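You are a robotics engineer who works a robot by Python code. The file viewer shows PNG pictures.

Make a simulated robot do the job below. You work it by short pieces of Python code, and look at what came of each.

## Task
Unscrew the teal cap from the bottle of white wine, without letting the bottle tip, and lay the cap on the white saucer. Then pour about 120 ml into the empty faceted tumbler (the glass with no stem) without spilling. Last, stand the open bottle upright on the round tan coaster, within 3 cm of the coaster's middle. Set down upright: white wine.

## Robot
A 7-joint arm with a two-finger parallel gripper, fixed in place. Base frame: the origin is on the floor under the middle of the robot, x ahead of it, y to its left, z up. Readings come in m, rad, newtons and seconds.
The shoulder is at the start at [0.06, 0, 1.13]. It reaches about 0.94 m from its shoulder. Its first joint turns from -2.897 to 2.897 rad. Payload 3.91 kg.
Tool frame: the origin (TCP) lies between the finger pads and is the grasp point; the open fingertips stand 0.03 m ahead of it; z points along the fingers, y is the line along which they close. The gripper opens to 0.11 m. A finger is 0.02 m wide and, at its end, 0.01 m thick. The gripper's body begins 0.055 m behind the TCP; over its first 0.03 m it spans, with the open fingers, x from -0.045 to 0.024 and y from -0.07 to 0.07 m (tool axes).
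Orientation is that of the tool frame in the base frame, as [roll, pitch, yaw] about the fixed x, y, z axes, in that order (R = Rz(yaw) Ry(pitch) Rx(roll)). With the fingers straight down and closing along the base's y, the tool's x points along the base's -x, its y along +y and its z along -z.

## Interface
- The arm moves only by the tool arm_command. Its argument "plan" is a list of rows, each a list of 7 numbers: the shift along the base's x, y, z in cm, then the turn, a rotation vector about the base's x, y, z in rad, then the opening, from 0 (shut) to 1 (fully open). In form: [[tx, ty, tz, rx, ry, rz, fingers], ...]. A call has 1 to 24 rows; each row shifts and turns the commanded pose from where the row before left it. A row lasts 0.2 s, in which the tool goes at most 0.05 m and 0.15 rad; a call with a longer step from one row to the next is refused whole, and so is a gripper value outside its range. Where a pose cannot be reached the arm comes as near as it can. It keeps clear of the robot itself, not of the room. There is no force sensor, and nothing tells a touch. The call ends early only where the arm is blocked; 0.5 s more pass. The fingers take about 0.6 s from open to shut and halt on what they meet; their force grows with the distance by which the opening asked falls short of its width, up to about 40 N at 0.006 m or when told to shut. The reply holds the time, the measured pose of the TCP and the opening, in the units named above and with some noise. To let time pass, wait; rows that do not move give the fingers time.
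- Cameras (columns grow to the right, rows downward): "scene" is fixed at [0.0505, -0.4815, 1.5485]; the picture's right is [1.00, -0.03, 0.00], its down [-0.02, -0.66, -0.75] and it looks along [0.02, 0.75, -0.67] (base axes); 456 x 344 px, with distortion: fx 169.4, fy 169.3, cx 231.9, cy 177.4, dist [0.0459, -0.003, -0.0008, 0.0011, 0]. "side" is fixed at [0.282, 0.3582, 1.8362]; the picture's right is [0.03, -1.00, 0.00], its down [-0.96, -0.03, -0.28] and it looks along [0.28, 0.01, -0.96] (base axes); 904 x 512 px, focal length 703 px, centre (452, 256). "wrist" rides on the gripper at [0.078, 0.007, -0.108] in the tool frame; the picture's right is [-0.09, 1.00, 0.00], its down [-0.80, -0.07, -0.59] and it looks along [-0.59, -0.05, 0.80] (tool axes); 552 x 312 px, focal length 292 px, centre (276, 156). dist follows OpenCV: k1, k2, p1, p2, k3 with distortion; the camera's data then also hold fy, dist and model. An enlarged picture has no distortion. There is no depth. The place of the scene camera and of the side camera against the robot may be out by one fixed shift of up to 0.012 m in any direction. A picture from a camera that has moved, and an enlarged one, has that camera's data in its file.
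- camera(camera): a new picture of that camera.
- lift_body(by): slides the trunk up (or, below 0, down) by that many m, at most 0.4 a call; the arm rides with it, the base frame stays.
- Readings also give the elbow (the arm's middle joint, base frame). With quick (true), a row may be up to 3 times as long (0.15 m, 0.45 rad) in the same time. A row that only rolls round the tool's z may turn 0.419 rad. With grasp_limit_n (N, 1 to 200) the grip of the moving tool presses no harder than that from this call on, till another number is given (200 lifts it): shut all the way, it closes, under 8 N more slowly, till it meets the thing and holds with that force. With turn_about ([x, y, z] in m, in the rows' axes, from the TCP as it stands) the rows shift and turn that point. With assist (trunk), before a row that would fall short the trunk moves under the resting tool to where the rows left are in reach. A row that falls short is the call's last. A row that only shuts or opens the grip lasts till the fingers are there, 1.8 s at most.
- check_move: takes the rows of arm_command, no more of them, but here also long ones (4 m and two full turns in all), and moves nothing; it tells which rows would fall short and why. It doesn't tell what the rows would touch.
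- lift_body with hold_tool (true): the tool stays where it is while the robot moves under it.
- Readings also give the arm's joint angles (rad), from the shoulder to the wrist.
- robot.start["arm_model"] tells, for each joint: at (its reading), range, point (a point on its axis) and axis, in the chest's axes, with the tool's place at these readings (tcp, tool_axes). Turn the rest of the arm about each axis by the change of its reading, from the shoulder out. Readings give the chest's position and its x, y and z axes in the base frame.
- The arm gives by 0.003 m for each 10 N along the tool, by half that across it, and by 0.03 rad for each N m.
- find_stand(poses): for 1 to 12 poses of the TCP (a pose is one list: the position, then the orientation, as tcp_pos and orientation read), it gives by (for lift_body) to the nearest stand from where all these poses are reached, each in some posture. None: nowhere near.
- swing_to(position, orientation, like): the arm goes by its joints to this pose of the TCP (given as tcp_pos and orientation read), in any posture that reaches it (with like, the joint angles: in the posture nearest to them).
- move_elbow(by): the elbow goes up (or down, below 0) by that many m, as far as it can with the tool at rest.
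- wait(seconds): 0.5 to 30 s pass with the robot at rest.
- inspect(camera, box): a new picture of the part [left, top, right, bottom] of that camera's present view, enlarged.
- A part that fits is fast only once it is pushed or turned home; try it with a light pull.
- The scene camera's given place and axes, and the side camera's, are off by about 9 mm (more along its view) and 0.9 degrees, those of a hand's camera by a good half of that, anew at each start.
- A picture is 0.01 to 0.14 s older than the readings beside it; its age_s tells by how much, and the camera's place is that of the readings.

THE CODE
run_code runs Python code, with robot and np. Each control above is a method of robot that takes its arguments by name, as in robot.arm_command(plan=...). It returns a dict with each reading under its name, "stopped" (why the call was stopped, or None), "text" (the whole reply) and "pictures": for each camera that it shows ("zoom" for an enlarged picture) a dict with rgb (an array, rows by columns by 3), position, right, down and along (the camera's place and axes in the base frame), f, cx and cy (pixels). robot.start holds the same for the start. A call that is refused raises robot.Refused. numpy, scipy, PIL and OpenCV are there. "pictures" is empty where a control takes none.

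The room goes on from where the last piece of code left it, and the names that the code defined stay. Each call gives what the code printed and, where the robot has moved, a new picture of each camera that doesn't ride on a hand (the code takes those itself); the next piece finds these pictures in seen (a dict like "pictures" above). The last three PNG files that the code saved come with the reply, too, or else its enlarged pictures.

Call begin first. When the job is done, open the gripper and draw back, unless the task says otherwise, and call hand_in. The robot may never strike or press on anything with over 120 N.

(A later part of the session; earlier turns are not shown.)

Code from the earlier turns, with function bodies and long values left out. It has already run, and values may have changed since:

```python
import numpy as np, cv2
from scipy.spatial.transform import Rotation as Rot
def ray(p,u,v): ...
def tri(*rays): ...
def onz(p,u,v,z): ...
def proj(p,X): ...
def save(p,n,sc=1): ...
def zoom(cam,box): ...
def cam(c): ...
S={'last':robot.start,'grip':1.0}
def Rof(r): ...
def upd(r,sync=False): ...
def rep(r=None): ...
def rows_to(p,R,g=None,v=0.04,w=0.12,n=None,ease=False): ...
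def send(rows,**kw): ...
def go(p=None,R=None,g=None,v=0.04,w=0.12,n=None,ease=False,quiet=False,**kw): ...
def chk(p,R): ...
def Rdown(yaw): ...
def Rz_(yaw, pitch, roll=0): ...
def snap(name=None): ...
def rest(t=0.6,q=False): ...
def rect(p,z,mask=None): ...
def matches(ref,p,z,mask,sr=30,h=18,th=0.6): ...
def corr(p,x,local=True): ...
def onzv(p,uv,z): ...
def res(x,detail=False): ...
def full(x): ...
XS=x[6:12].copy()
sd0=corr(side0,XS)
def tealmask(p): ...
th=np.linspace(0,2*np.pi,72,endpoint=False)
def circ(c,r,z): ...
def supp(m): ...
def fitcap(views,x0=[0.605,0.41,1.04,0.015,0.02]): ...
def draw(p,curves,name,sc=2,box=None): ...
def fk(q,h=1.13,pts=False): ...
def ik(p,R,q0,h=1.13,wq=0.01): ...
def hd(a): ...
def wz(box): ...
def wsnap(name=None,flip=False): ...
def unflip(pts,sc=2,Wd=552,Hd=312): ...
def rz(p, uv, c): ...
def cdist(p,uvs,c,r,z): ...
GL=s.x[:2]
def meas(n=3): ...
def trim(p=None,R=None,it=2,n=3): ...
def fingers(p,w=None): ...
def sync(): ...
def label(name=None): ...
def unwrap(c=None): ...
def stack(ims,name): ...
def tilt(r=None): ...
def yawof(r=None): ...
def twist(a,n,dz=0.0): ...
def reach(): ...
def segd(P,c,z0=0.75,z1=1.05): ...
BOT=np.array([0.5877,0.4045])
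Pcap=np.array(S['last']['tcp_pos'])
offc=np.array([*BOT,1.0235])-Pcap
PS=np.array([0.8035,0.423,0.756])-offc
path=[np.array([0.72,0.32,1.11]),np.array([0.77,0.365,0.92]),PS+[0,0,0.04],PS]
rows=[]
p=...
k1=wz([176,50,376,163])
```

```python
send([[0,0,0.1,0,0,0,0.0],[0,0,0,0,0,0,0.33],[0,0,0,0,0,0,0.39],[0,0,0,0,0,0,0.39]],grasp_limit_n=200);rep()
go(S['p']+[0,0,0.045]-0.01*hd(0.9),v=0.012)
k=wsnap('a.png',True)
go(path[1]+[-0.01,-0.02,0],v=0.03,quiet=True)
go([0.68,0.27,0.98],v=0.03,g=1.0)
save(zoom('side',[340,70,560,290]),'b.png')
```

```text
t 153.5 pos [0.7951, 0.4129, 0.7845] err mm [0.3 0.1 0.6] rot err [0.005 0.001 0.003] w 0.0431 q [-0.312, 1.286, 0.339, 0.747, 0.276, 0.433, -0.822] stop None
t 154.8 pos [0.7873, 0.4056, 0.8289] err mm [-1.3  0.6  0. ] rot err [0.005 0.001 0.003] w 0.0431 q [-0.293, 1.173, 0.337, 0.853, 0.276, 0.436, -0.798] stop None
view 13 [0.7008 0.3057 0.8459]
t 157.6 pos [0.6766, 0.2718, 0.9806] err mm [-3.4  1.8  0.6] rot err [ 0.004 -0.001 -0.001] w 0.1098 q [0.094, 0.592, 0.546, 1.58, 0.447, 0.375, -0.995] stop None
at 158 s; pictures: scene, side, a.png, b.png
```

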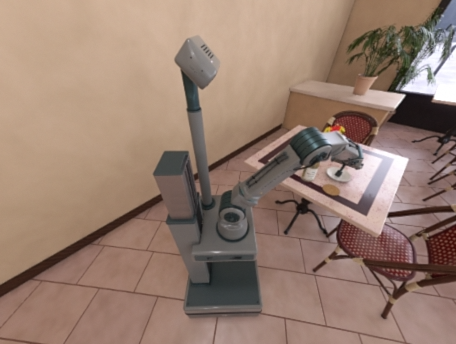

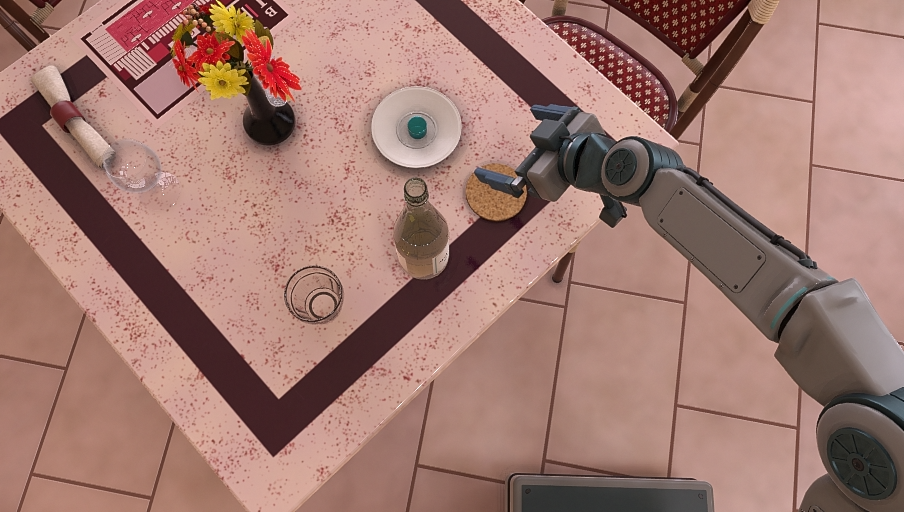

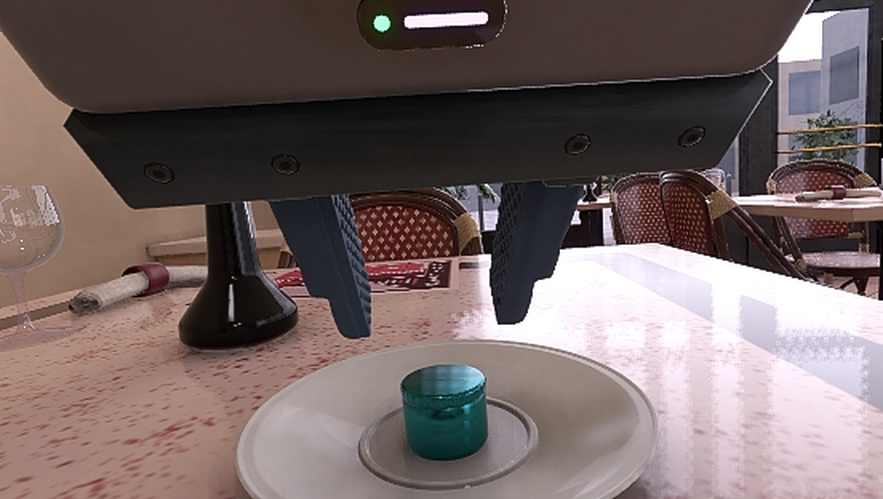

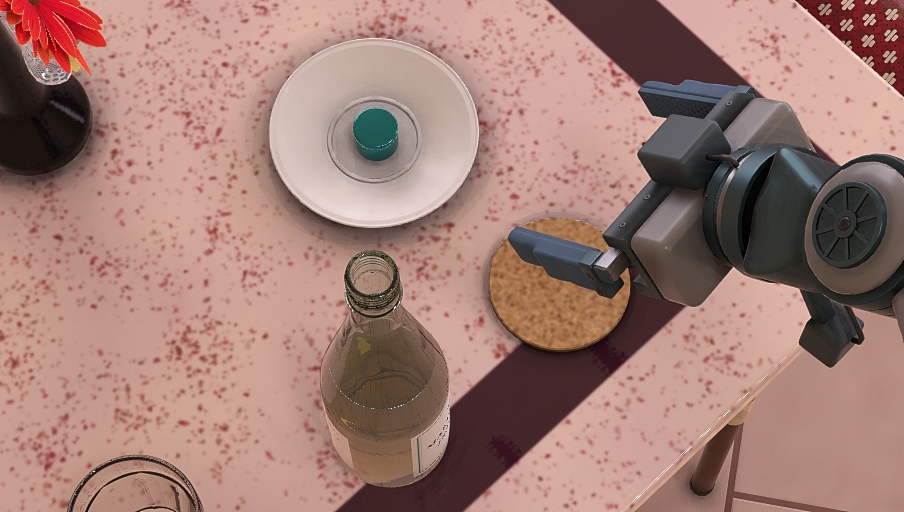

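```python
uv=proj(sd0,[*BOT,1.045]);k2=corr(zoom('side',[uv[0]-75,uv[1]-43,uv[0]+75,uv[1]+43]),XS)
draw(k2,[circ(BOT,0.014,1.047),circ(BOT,0.0105,1.047),circ(BOT,0.029,0.908)],'a.png',1.5)
PH=np.array([0,0.004,0.112,0.120,0.137,0.158,0.182,0.214,0.242,0.265,0.297])
PR=np.array([0.036,0.040,0.040,0.0396,0.0371,0.032,0.0265,0.0192,0.0146,0.0137,0.0137])
def vol_tilt(thd,wall=0.003,h0=0.012,head=0.0):
    t=np.radians(thd);h=np.linspace(h0,0.297,600);r=np.interp(h,PH,PR)-wall
    lev=0.297*np.cos(t)-r[-1]*np.sin(t)+head
    d=np.clip((lev-h*np.cos(t))/np.sin(t)/r,-1,1)
    Aa=r*r*(np.arccos(-d)+d*np.sqrt(1-d*d));V_=np.trapezoid(Aa,h)
    return V_*1e6,np.trapezoid(Aa*h,h)/V_
def vol_up(l,wall=0.003,h0=0.012):
    h=np.linspace(h0,l,600);r=np.interp(h,PH,PR)-wall;return np.trapezoid(np.pi*r*r,h)*1e6
print(vol_up(0.158),vol_up(0.297),vol_up(0.125))
for t in range(66,92,2): print(t,np.round(vol_tilt(t),3))
```

```text
596.6996055108827 726.5508357050405 484.74188042175393
66 [717.831   0.101]
68 [716.883   0.101]
70 [715.681   0.1  ]
72 [713.952   0.1  ]
74 [710.538   0.099]
76 [697.992   0.098]
78 [671.787   0.096]
80 [627.673   0.093]
82 [558.941   0.092]
84 [476.174   0.091]
86 [387.238   0.091]
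88 [296.783   0.091]
90 [208.858   0.091]
at 158 s; pictures: a.png
```

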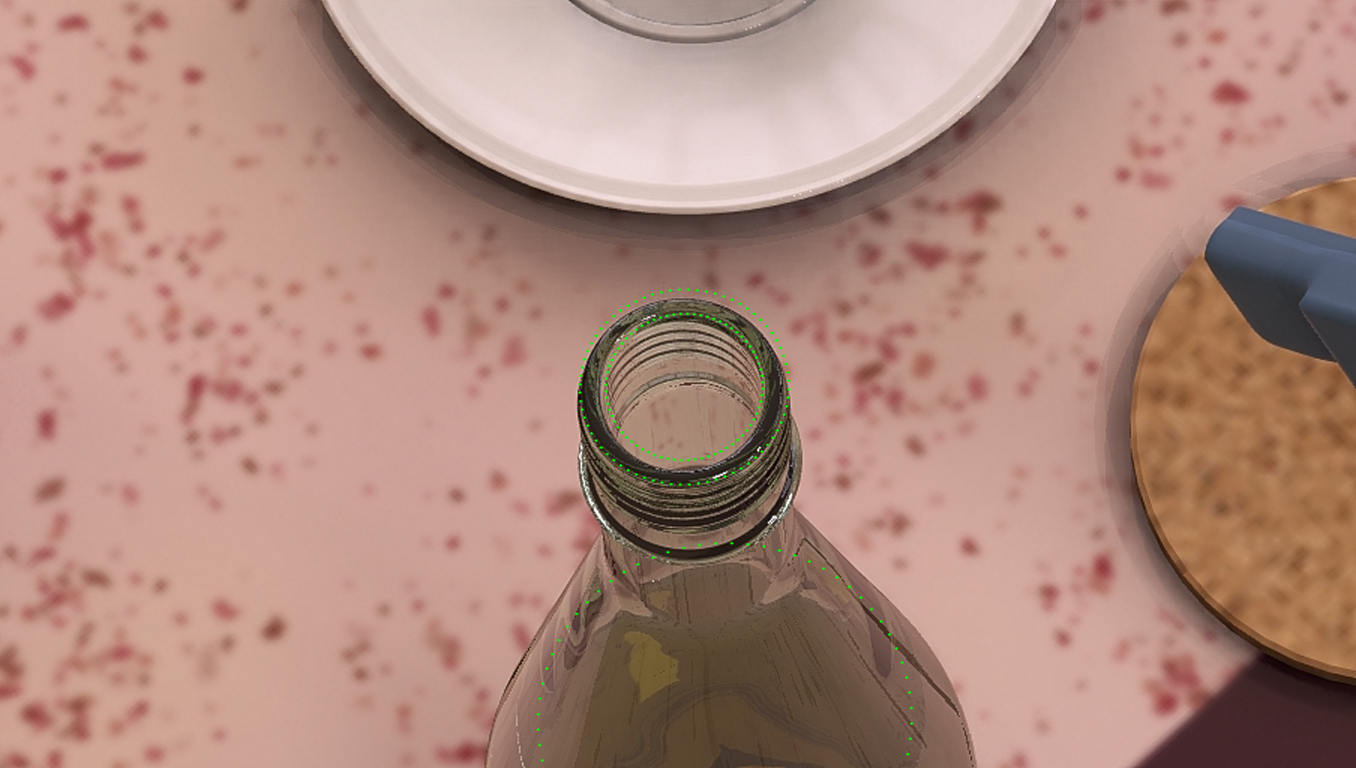

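```python
sync()
go([0.52,0.22,0.99],Rz_(0.7,0.75),v=0.03)
PSI=0.35;PIT=0.3
RGp=Rz_(PSI,PIT);PG=np.array([*BOT,0.853])-0.004*hd(PSI)
def tiltR(th_): return Rot.from_rotvec(-th_*hd(PSI))*RGp
print(tiltR(1.4).apply(RGp.inv().apply([0,0,1.])))
h=S['last']['chest position'][2]
q=[-0.7,0.5,0,2.1,0,-0.6,0]
for p,R in [(PG-0.11*hd(PSI)+[0,0,0.04],RGp),(PG,RGp),(PG+[0,0,0.06],tiltR(0.7)),(np.array([0.57,0.365,0.85]),tiltR(1.45))]:
    q,e=ik(p,R,q,h);print(q.round(2),e,fk(q,h,True)[2][[3,5]].round(3).tolist())
```

```text
t 160.3 pos [0.5231, 0.2173, 0.9888] err mm [ 3.1 -2.7 -1.2] rot err [-0.001  0.001 -0.001] w 0.1098 q [0.611, 0.215, 1.045, 2.18, 0.77, 0.098, -1.089] stop None
[-0.3379  0.9257  0.17  ]
[-0.94  0.53 -0.04  2.26  0.64 -0.97 -0.2 ] 0.00017766339920237398 [[0.195, 0.18, 1.269], [0.297, 0.298, 0.954]]
[-0.83  0.76 -0.07  1.92  0.55 -0.84 -0.2 ] 6.28229610974568e-05 [[0.256, 0.212, 1.21], [0.4, 0.336, 0.914]]
[-1.06  0.71 -0.27  1.87  0.92 -0.81 -1.07] 0.0002762729719621021 [[0.203, 0.234, 1.226], [0.387, 0.373, 0.959]]
[-1.21  0.94 -0.44  1.93  0.96 -1.06 -1.5 ] 7.846185967412604e-05 [[0.19, 0.3, 1.158], [0.365, 0.354, 0.857]]
at 160 s; pictures: scene, side
```

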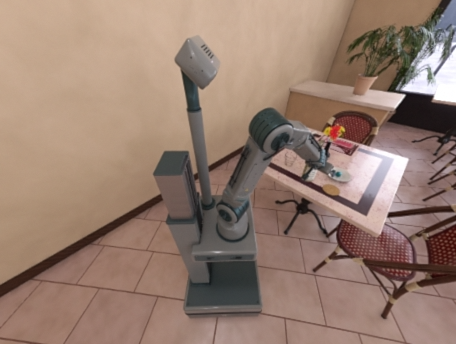

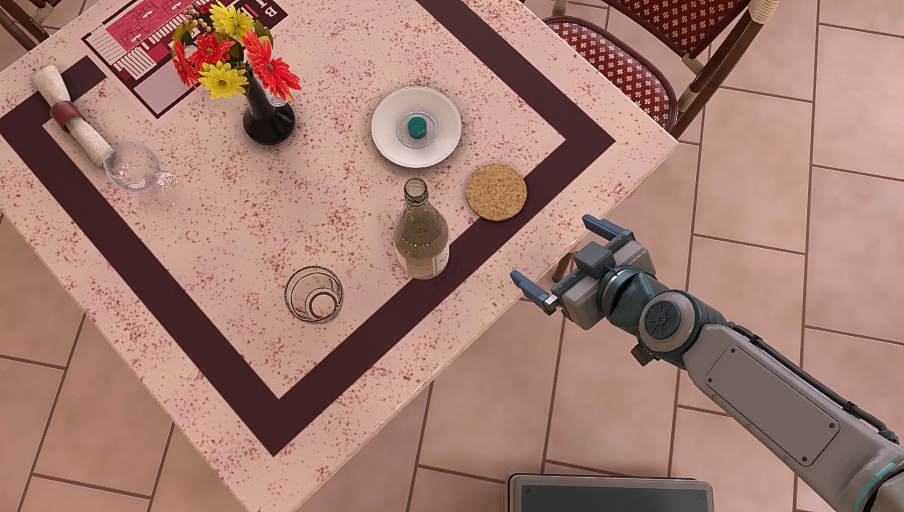

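```python
go([0.50,0.14,1.0],Rz_(0.55,0.7),v=0.03)
q0=np.array(S['last']['joint angles'])
pt=np.array([0.49,0.16,0.97])
q1,e=ik(pt,RGp,[-0.35,0.3,0,2.4,0,-0.8,0],h);print(q1,e)
for t in np.linspace(0,1,6): print(fk(q0+(q1-q0)*t,h)[0])
r=robot.swing_to(position=pt.tolist(),orientation=RGp.as_euler('xyz').tolist(),like=q1.tolist());upd(r);sync();rep()
```

```text
t 161.4 pos [0.5023, 0.1384, 0.9995] err mm [ 2.3 -1.6 -0.5] rot err [-0.003  0.002 -0.   ] w 0.1098 q [1.401, 0.253, 1.717, 2.335, 0.845, 0.01, -1.183] stop None
[-0.3751  0.124  -0.0145  2.5656  0.0134 -0.8105 -0.0045] 0.025695690126556113
[0.5017 0.1378 0.9991]
[0.5071 0.1274 0.9571]
[0.5105 0.1224 0.9357]
[0.512  0.1261 0.9341]
[0.5089 0.14   0.9482]
[0.4973 0.1628 0.9721]
Traceback (most recent call last):
  File "code38", line 7, in <module>
    r=robot.swing_to(position=pt.tolist(),orientation=RGp.as_euler('xyz').tolist(),like=q1.tolist());upd(r);sync();rep()
Refused: it found no way there; nothing moved
at 161 s; pictures: scene, side
```

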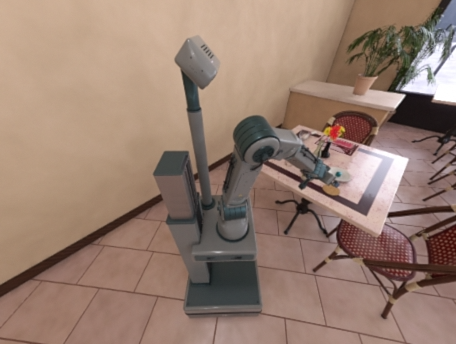

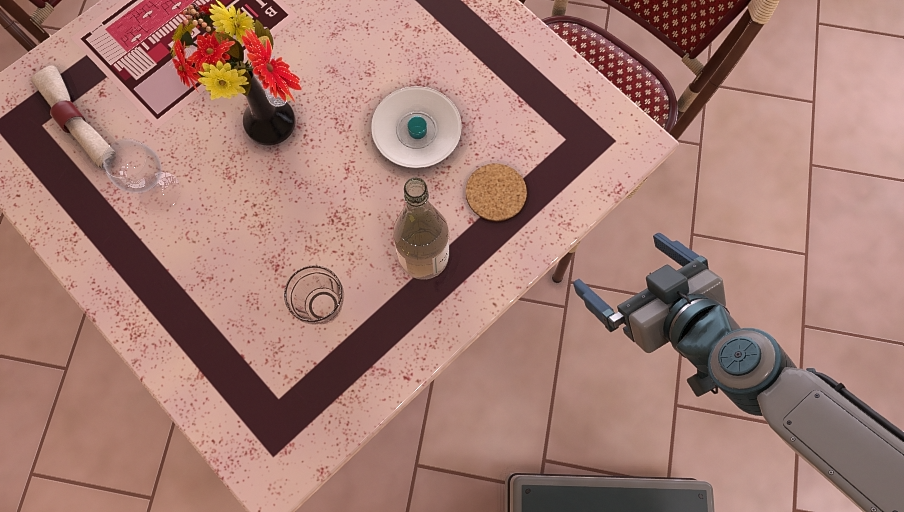

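```python
pt=np.array([0.58,0.19,0.97])
q1,e=ik(pt,RGp,[-0.35,0.3,0,2.3,0,-0.7,0],h);print(q1,e)
pp=np.array([fk(q0+(q1-q0)*t,h)[0] for t in np.linspace(0,1,6)]);print(pp)
assert e<0.002 and pp[:,1].max()<0.22 and pp[:,2].min()>0.9
r=robot.swing_to(position=pt.tolist(),orientation=RGp.as_euler('xyz').tolist(),like=q1.tolist());upd(r);sync();rep()
```

```text
[-0.3506  0.2965  0.0001  2.3111  0.0009 -0.7366 -0.0006] 7.893722566401668e-06
[[0.5017 0.1378 0.9991]
 [0.5247 0.1291 0.9727]
 [0.5458 0.1285 0.9532]
 [0.5638 0.1375 0.9449]
 [0.5764 0.1578 0.9503]
 [0.58   0.19   0.97  ]]
t 166.5 pos [0.5796, 0.1897, 0.9695] err mm [0. 0. 0.] rot err [-0. -0.  0.] w 0.1098 q [-0.337, 0.295, 0.014, 2.311, -0.002, -0.731, -0.003] stop None
at 166 s; pictures: scene, side
```

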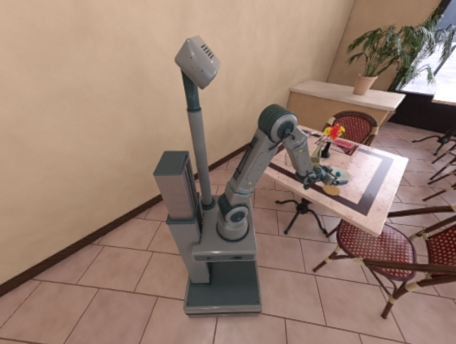

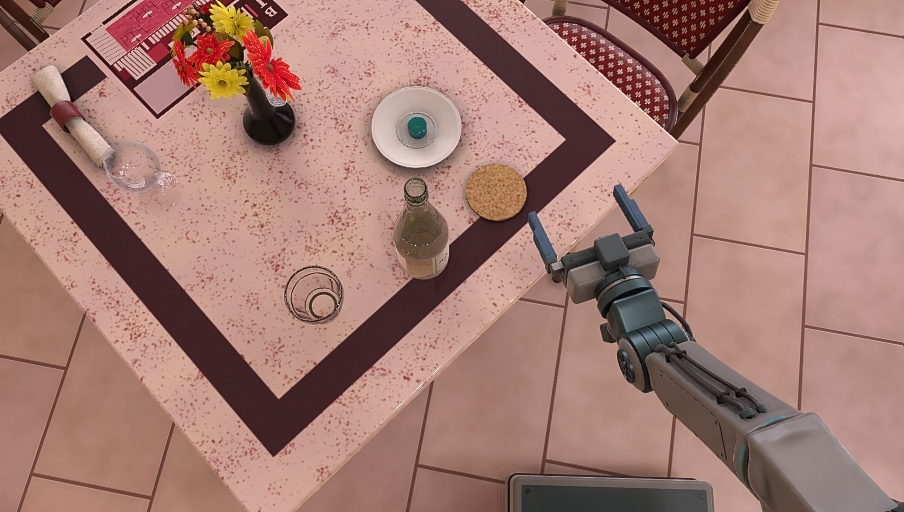

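```python
go([0.50,0.27,0.95],RGp,v=0.03,quiet=True)
pre=PG-0.11*hd(PSI)
go(pre+[0,0,0.08],v=0.03);rest()
b0=wsnap();b0z=wz([130,30,430,200])
save(draw(b0z,[circ(BOT,r_,0.75+h_) for h_,r_ in zip(PH[2:],PR[2:])],None,2)[::-1,::-1].copy(),'a.png')
go(pre,v=0.02);rest()
b1=wsnap('b.png',True)
save(zoom('scene',[270,125,360,205]),'c.png',2)
```

```text
t 168.9 pos [0.4806, 0.365, 0.9337] err mm [-0.  -0.4  0.7] rot err [-0.002 -0.003  0.001] w 0.1098 q [-0.77, 0.429, 0.15, 2.26, 0.705, -0.939, -0.358] stop None
t 169.5 pos [0.4808, 0.3646, 0.9337] err mm [ 0.2 -0.8  0.7] rot err [-0.002 -0.003  0.002] w 0.1098 q [-0.768, 0.429, 0.148, 2.26, 0.702, -0.937, -0.356] stop None
view 14 [0.3596 0.3259 0.8911]
t 170.8 pos [0.4814, 0.365, 0.8544] err mm [ 0.8 -0.4  1.4] rot err [-0.001 -0.005  0.001] w 0.1098 q [-0.773, 0.642, 0.147, 2.251, 0.614, -1.11, -0.23] stop None
t 171.4 pos [0.4814, 0.3653, 0.8543] err mm [ 0.8 -0.1  1.3] rot err [-0.002 -0.003  0.001] w 0.1098 q [-0.773, 0.642, 0.147, 2.251, 0.614, -1.11, -0.23] stop None
view 15 [0.3594 0.3284 0.8122]
at 171 s; pictures: scene, side, a.png, b.png, c.png
```

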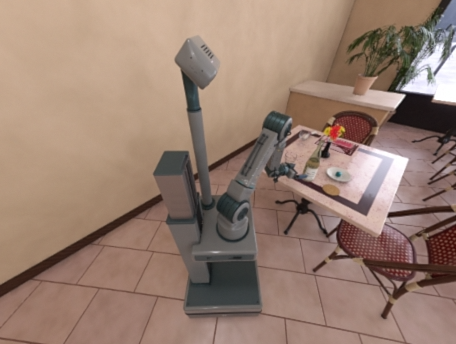

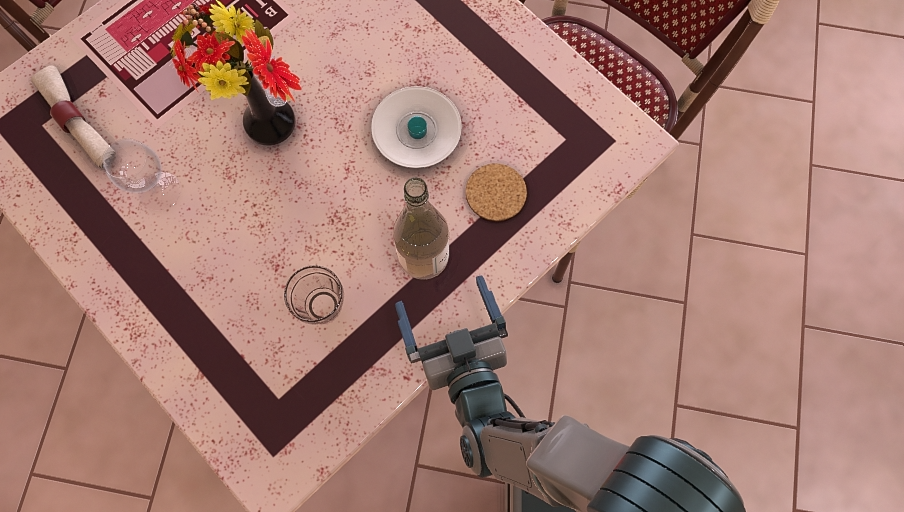

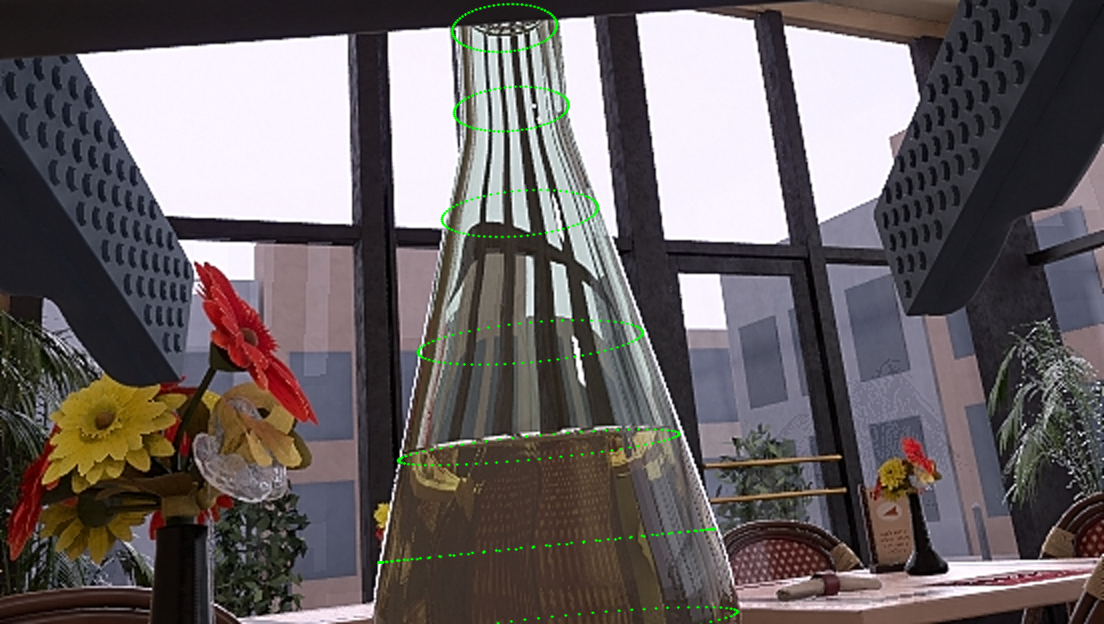

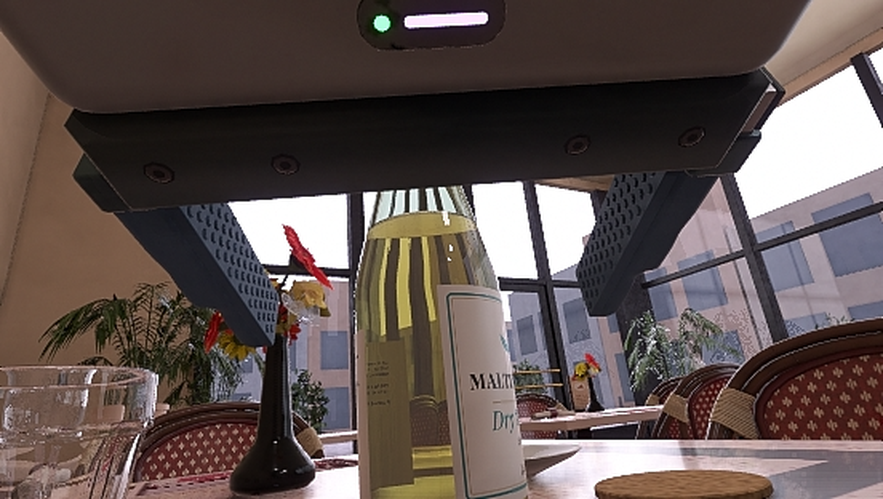

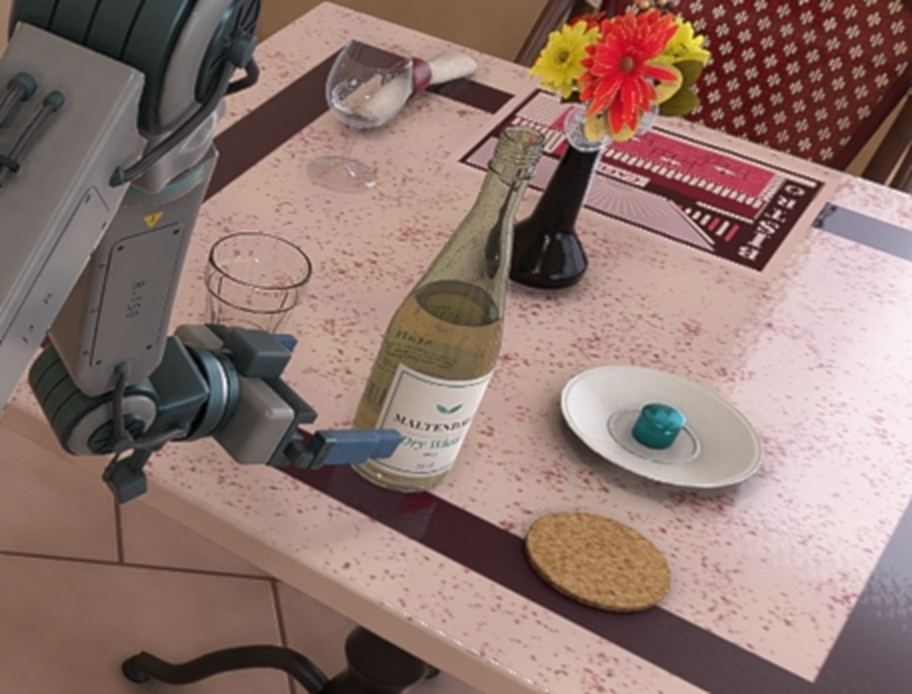

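```python
go(PG,v=0.015,ease=True);rest()
uv=proj(sd0,[*BOT,0.88]);k2=corr(zoom('side',[uv[0]-110,uv[1]-55,uv[0]+130,uv[1]+80]),XS)
save(k2,'a.png')
b2=wsnap('b.png',True)
```

```text
t 174.0 pos [0.5848, 0.4034, 0.8532] err mm [0.9 0.3 0.2] rot err [-0.002 -0.003  0.001] w 0.1098 q [-0.702, 0.759, 0.096, 1.923, 0.553, -0.895, -0.309] stop None
t 174.6 pos [0.5843, 0.4036, 0.8531] err mm [0.4 0.5 0.1] rot err [-0.002 -0.003  0.001] w 0.1098 q [-0.702, 0.759, 0.096, 1.923, 0.553, -0.895, -0.309] stop None
view 16 [0.4646 0.3656 0.8106]
at 175 s; pictures: scene, side, a.png, b.png
```

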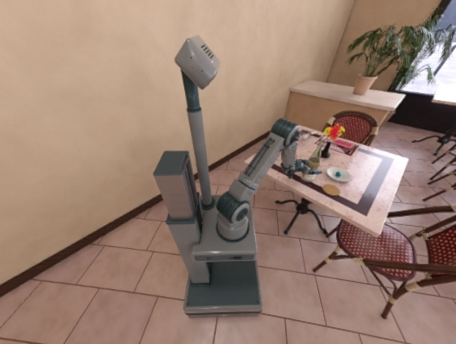

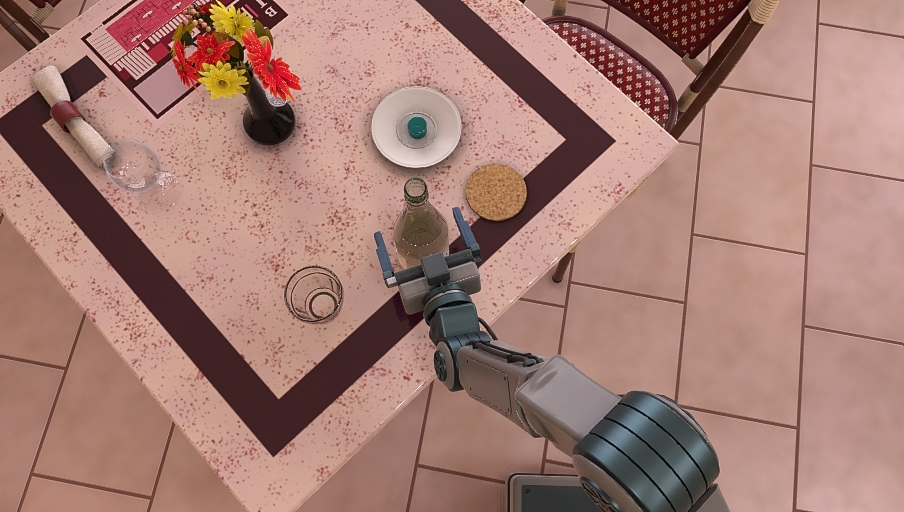

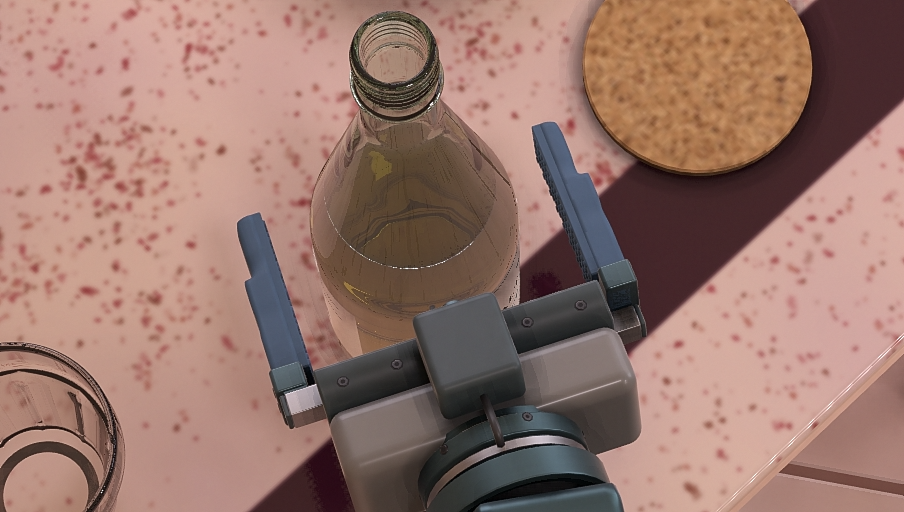

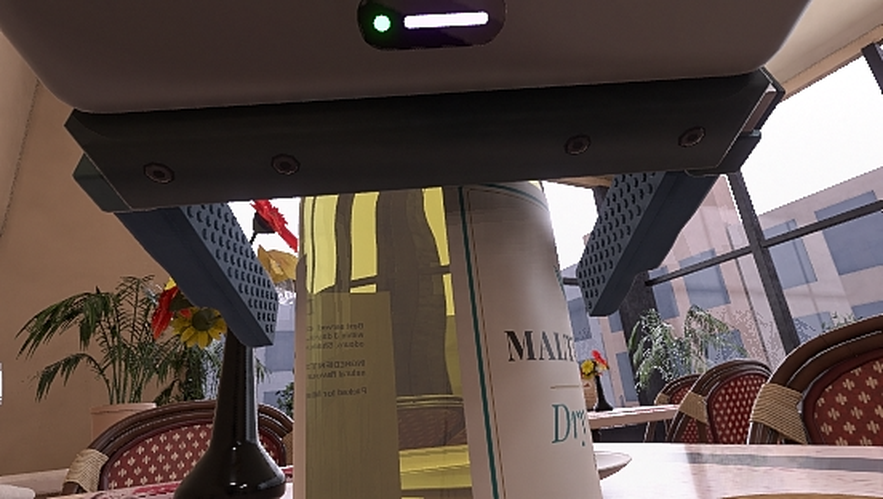

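```python
send([[0,0,0,0,0,0,g_] for g_ in (0.88,0.80,0.76,0.73,0.70,0.0,0.0)],grasp_limit_n=200);rep()
Pg,Rg=meas(3);print(Pg)
uv=proj(sd0,[*BOT,1.045]);k2=corr(zoom('side',[uv[0]-75,uv[1]-43,uv[0]+75,uv[1]+43]),XS)
i1=draw(k2,[circ(BOT,0.011,1.0455)],None,1)
g1=wsnap()
# bottle frame in the tool frame
bM=Rg.inv().apply(np.array([*BOT,1.0455])-Pg);bA=Rg.inv().apply([0,0,1.]);print(bM,bA)
go(S['p']+[0,0,0.05],n=10,ease=True);rest()
g2=wsnap()
save(np.vstack([g1['rgb'][::-1,::-1],g2['rgb'][::-1,::-1]]),'a.png',1.5)
def bottle(r=None):
    r=r or S['last'];R=Rof(r);m=np.array(r['tcp_pos'])+R.apply(bM);a=R.apply(bA)
    return m,a,np.degrees(np.arccos(a[2]))
def ring(c,a,r):
    u=np.cross(a,[0.3,0.9,0.1]);u/=np.linalg.norm(u);v=np.cross(a,u)
    return c+r*(np.outer(np.cos(th),u)+np.outer(np.sin(th),v))
m,a,t=bottle();print(m,a,t)
uv=proj(sd0,m);k3=corr(zoom('side',[uv[0]-75,uv[1]-43,uv[0]+75,uv[1]+43]),XS)
i2=draw(k3,[ring(m,a,0.011)],None,1)
save(np.hstack([i1[:,226:678],i2[:,226:678]]),'b.png',1.4)
```

```text
t 176.5 pos [0.5841, 0.4027, 0.8534] err mm [ 0.2 -0.4  0.4] rot err [-0.002 -0.005  0.002] w 0.0777 q [-0.702, 0.761, 0.096, 1.923, 0.553, -0.895, -0.309] stop None
[0.5841 0.4026 0.8534]
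view 17 [0.4646 0.3661 0.8101]
[-0.1849  0.     -0.0523] [-0.9563 -0.0028 -0.2924]
t 181.1 pos [0.5858, 0.4039, 0.9033] err mm [1.9 0.8 0.3] rot err [-0.003 -0.004  0.002] w 0.0777 q [-0.71, 0.649, 0.087, 1.93, 0.611, -0.803, -0.377] stop None
t 181.7 pos [0.586, 0.4041, 0.903] err mm [2.1 1.  0. ] rot err [-0.003 -0.004  0.002] w 0.0777 q [-0.71, 0.651, 0.087, 1.93, 0.611, -0.803, -0.377] stop None
view 18 [0.4644 0.3659 0.8605]
[0.5897 0.4063 1.0951] [0.0004 0.0017 1.    ] 0.10161371572604758
at 182 s; pictures: scene, side, a.png, b.png
```

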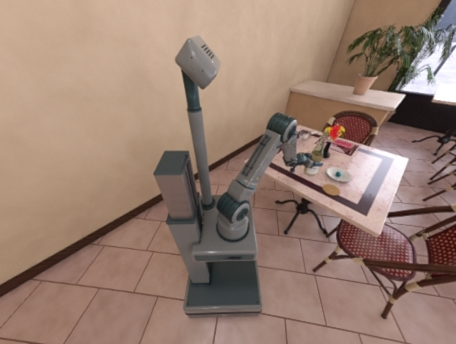

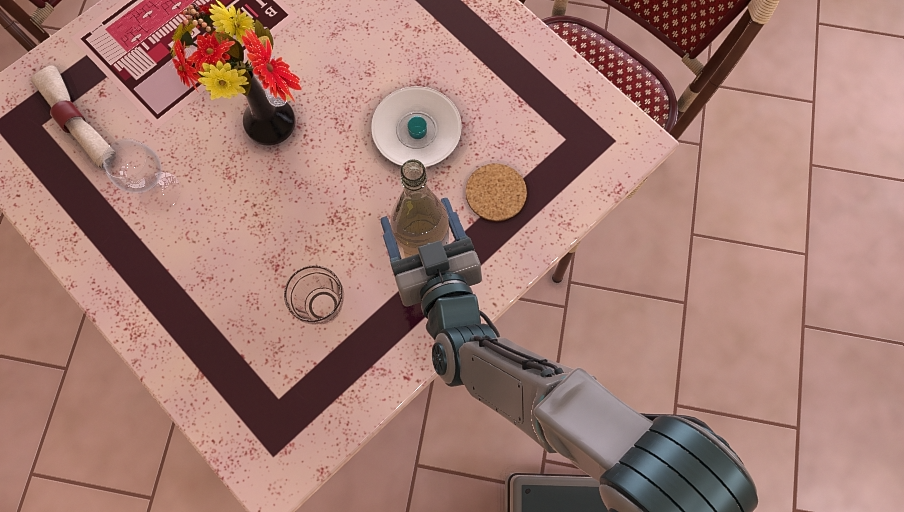

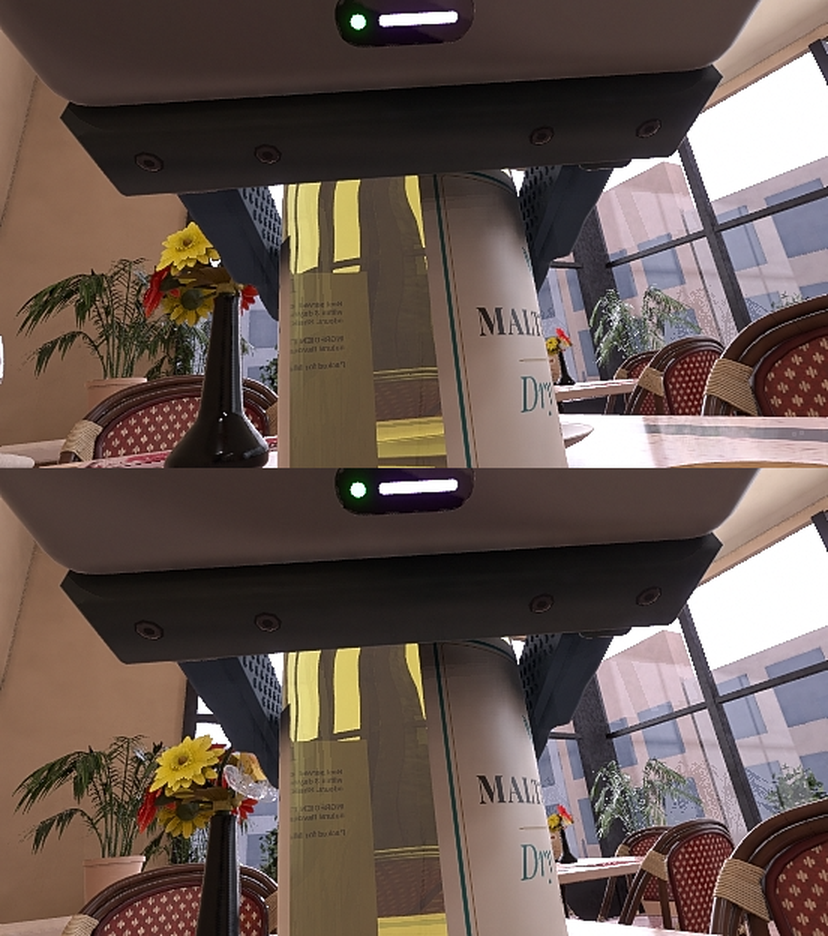

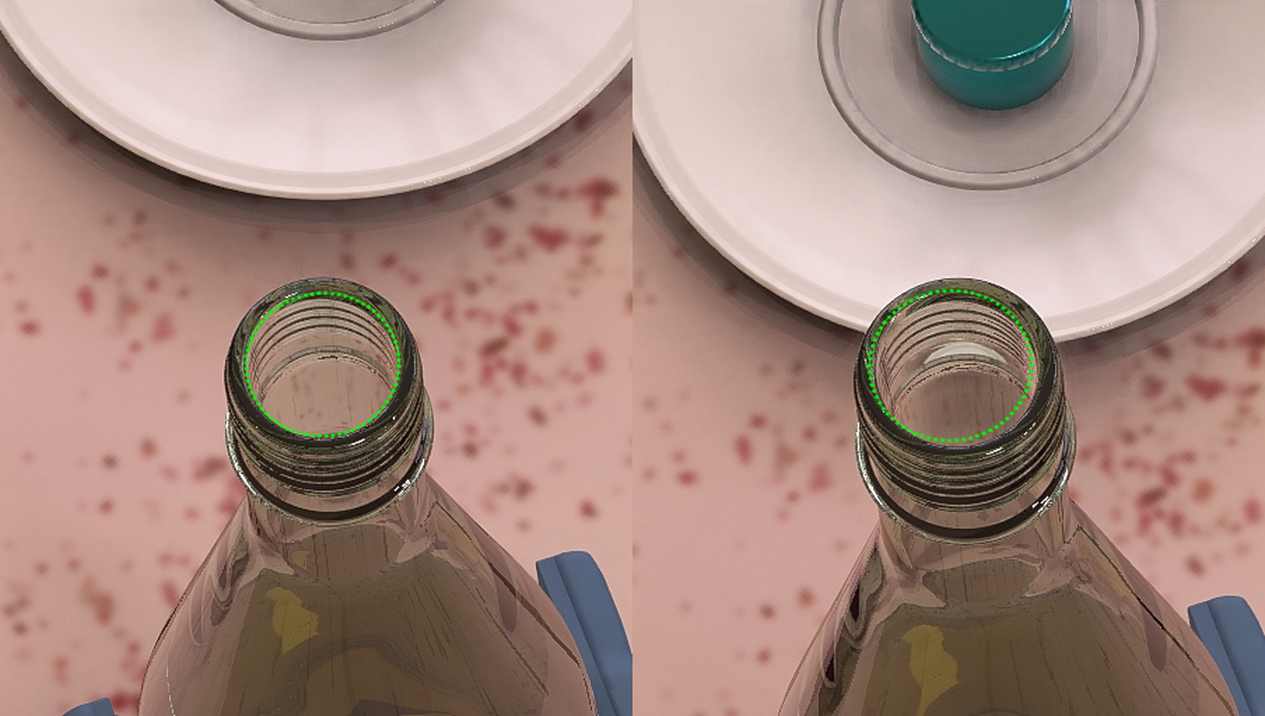

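```python
LEFT=hd(PSI+np.pi/2)
LIPXY=np.array([*GL,0])-0.012*LEFT
bL=bM+Rg.inv().apply(LEFT*0.011)
def pourR(d): return Rot.from_rotvec(-np.radians(d)*hd(PSI))*Rg
def pourpose(d):
    R=pourR(d);z=np.interp(d,[0,55,70,76,81,84,90],[0.905,0.905,0.875,0.860,0.851,0.855,0.874])
    dd=max(d,60);p=LIPXY-pourR(dd).apply(bL);p[2]=z
    return p,R
for d in (0,30,60,70,76,81,84,86):
    p,R=pourpose(d);print(d,p,p+R.apply(bL))
CO=np.zeros(3)  # correction of the commanded position
def tilt_to(d0,d1,step,quiet=False):
    n=max(1,int(np.ceil(abs(d1-d0)/step)));rows=[];p0,R0_=S['p'],S['R']
    for d in np.linspace(d0,d1,n+1)[1:]:
        p,R=pourpose(d);p=p+CO
        rows.append([*((p-p0)*100),*(R*R0_.inv()).as_rotvec(),0]);p0,R0_=p,R
    r=send(rows)
    if not quiet: state()
    return r
def state():
    r=S['last'];m,a,t=bottle();lip=np.array(r['tcp_pos'])+Rof(r).apply(bL)
    print('t',r['clock'],'tilt %.2f'%t,'lip',lip,'lip err',((lip-LIPXY)[:2]*1000).round(1),'w',r['width'],'q',r['joint angles'])
def look(name=None,ov=True):
    a=corr(zoom('side',[256,250,406,335]),XS)
    b=zoom('scene',[270,135,322,180])
    m,ax,t=bottle()
    im=draw(a,[ring(m,ax,0.011)] if ov else [],None,1)
    bb=cv2.resize(b['rgb'],None,fx=512/b['rgb'].shape[0],fy=512/b['rgb'].shape[0],interpolation=cv2.INTER_CUBIC)
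    if name: save(np.hstack([im[:,120:760],bb]),name,1.2)
    return a,b
go(*pourpose(0),v=0.01,ease=True)
tilt_to(0,60,2.5);rest();state()
E60=look('a.png')
g3=wsnap('b.png',True)
```

```text
0 [0.5609 0.3834 0.905 ] [0.5607 0.3956 1.0971]
30 [0.5609 0.3834 0.905 ] [0.5283 0.4844 1.0656]
60 [0.5609 0.3834 0.895 ] [0.5056 0.5465 0.981 ]
70 [0.5651 0.3718 0.875 ] [0.5056 0.5465 0.9298]
76 [0.5667 0.3674 0.86  ] [0.5056 0.5465 0.8953]
81 [0.5675 0.3652 0.851 ] [0.5056 0.5465 0.8696]
84 [0.5678 0.3645 0.855 ] [0.5056 0.5465 0.8636]
86 [0.5678 0.3643 0.8613] [0.5056 0.5465 0.8632]
t 183.1 pos [0.5614, 0.382, 0.9056] err mm [ 0.5 -1.4  0.6] rot err [-0.001  0.002 -0.001] w 0.0777 q [-0.705, 0.599, 0.096, 2.039, 0.586, -0.852, -0.337] stop None
t 188.2 tilt 60.24 lip [0.5047 0.5469 0.9802] lip err [-0.9  0.4] w 0.0777 q [-1.031, 0.731, -0.187, 1.955, 0.922, -1.03, -1.358]
t 188.8 pos [0.5628, 0.3849, 0.896] err mm [1.9 1.5 1. ] rot err [-0.    -0.004  0.006] w 0.0777 q [-1.03, 0.731, -0.187, 1.951, 0.922, -1.028, -1.36] stop None
t 188.8 tilt 60.08 lip [0.5063 0.5477 0.9818] lip err [0.7 1.2] w 0.0777 q [-1.03, 0.731, -0.187, 1.951, 0.922, -1.028, -1.36]
view 19 [0.4557 0.3087 0.8683]
at 189 s; pictures: scene, side, a.png, b.png
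```

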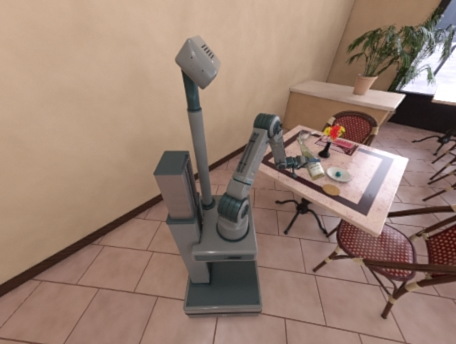

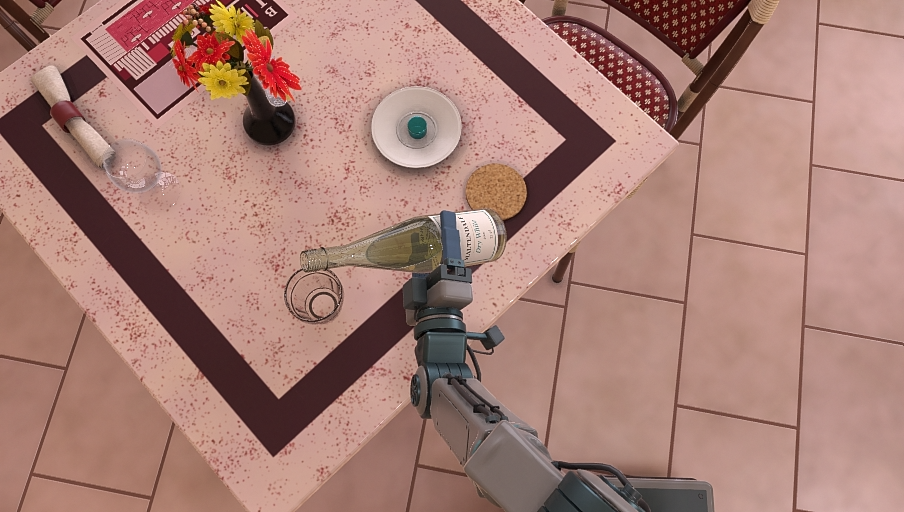

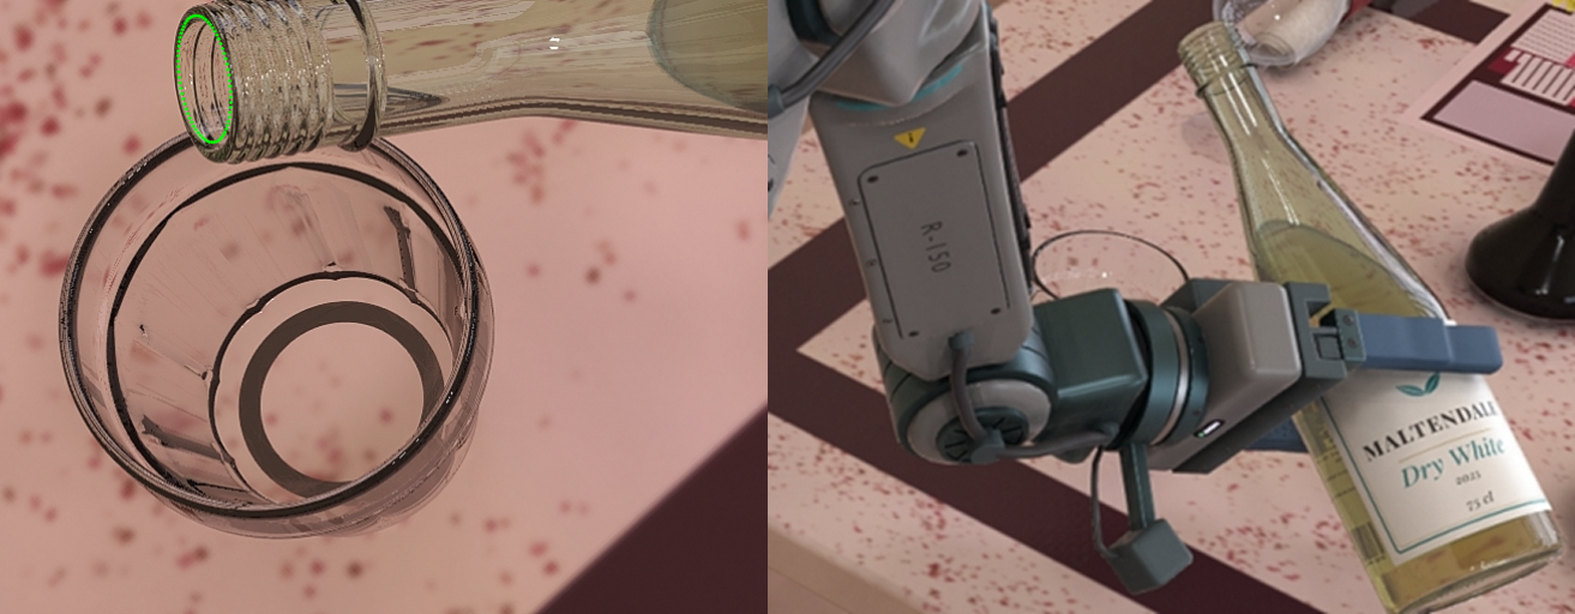

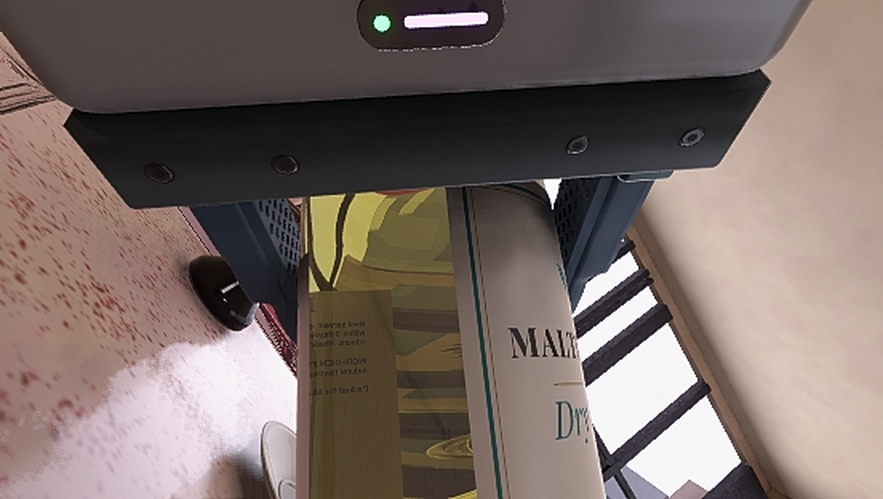

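```python
tilt_to(60,72,1.2);tilt_to(72,76,0.5);rest(1.0);state()
E76=look('a.png')
m,a,t=bottle()
nk=corr(zoom('side',[280,215,520,330]),XS);save(nk,'b.png',1.5)
```

```text
t 191.3 tilt 72.08 lip [0.5049 0.5471 0.9179] lip err [-0.7  0.6] w 0.0777 q [-1.058, 0.813, -0.239, 1.953, 0.909, -1.1, -1.464]
t 193.2 tilt 75.93 lip [0.5041 0.5472 0.8944] lip err [-1.6  0.7] w 0.0777 q [-1.068, 0.848, -0.253, 1.951, 0.908, -1.127, -1.494]
t 194.5 pos [0.5659, 0.3683, 0.8592] err mm [-0.8  0.9 -0.8] rot err [ 0.004 -0.002  0.004] w 0.0777 q [-1.068, 0.848, -0.253, 1.951, 0.908, -1.126, -1.494] stop None
t 194.5 tilt 75.82 lip [0.504  0.547  0.8951] lip err [-1.7  0.5] w 0.0777 q [-1.068, 0.848, -0.253, 1.951, 0.908, -1.126, -1.494]
at 194 s; pictures: scene, side, a.png, b.png
```

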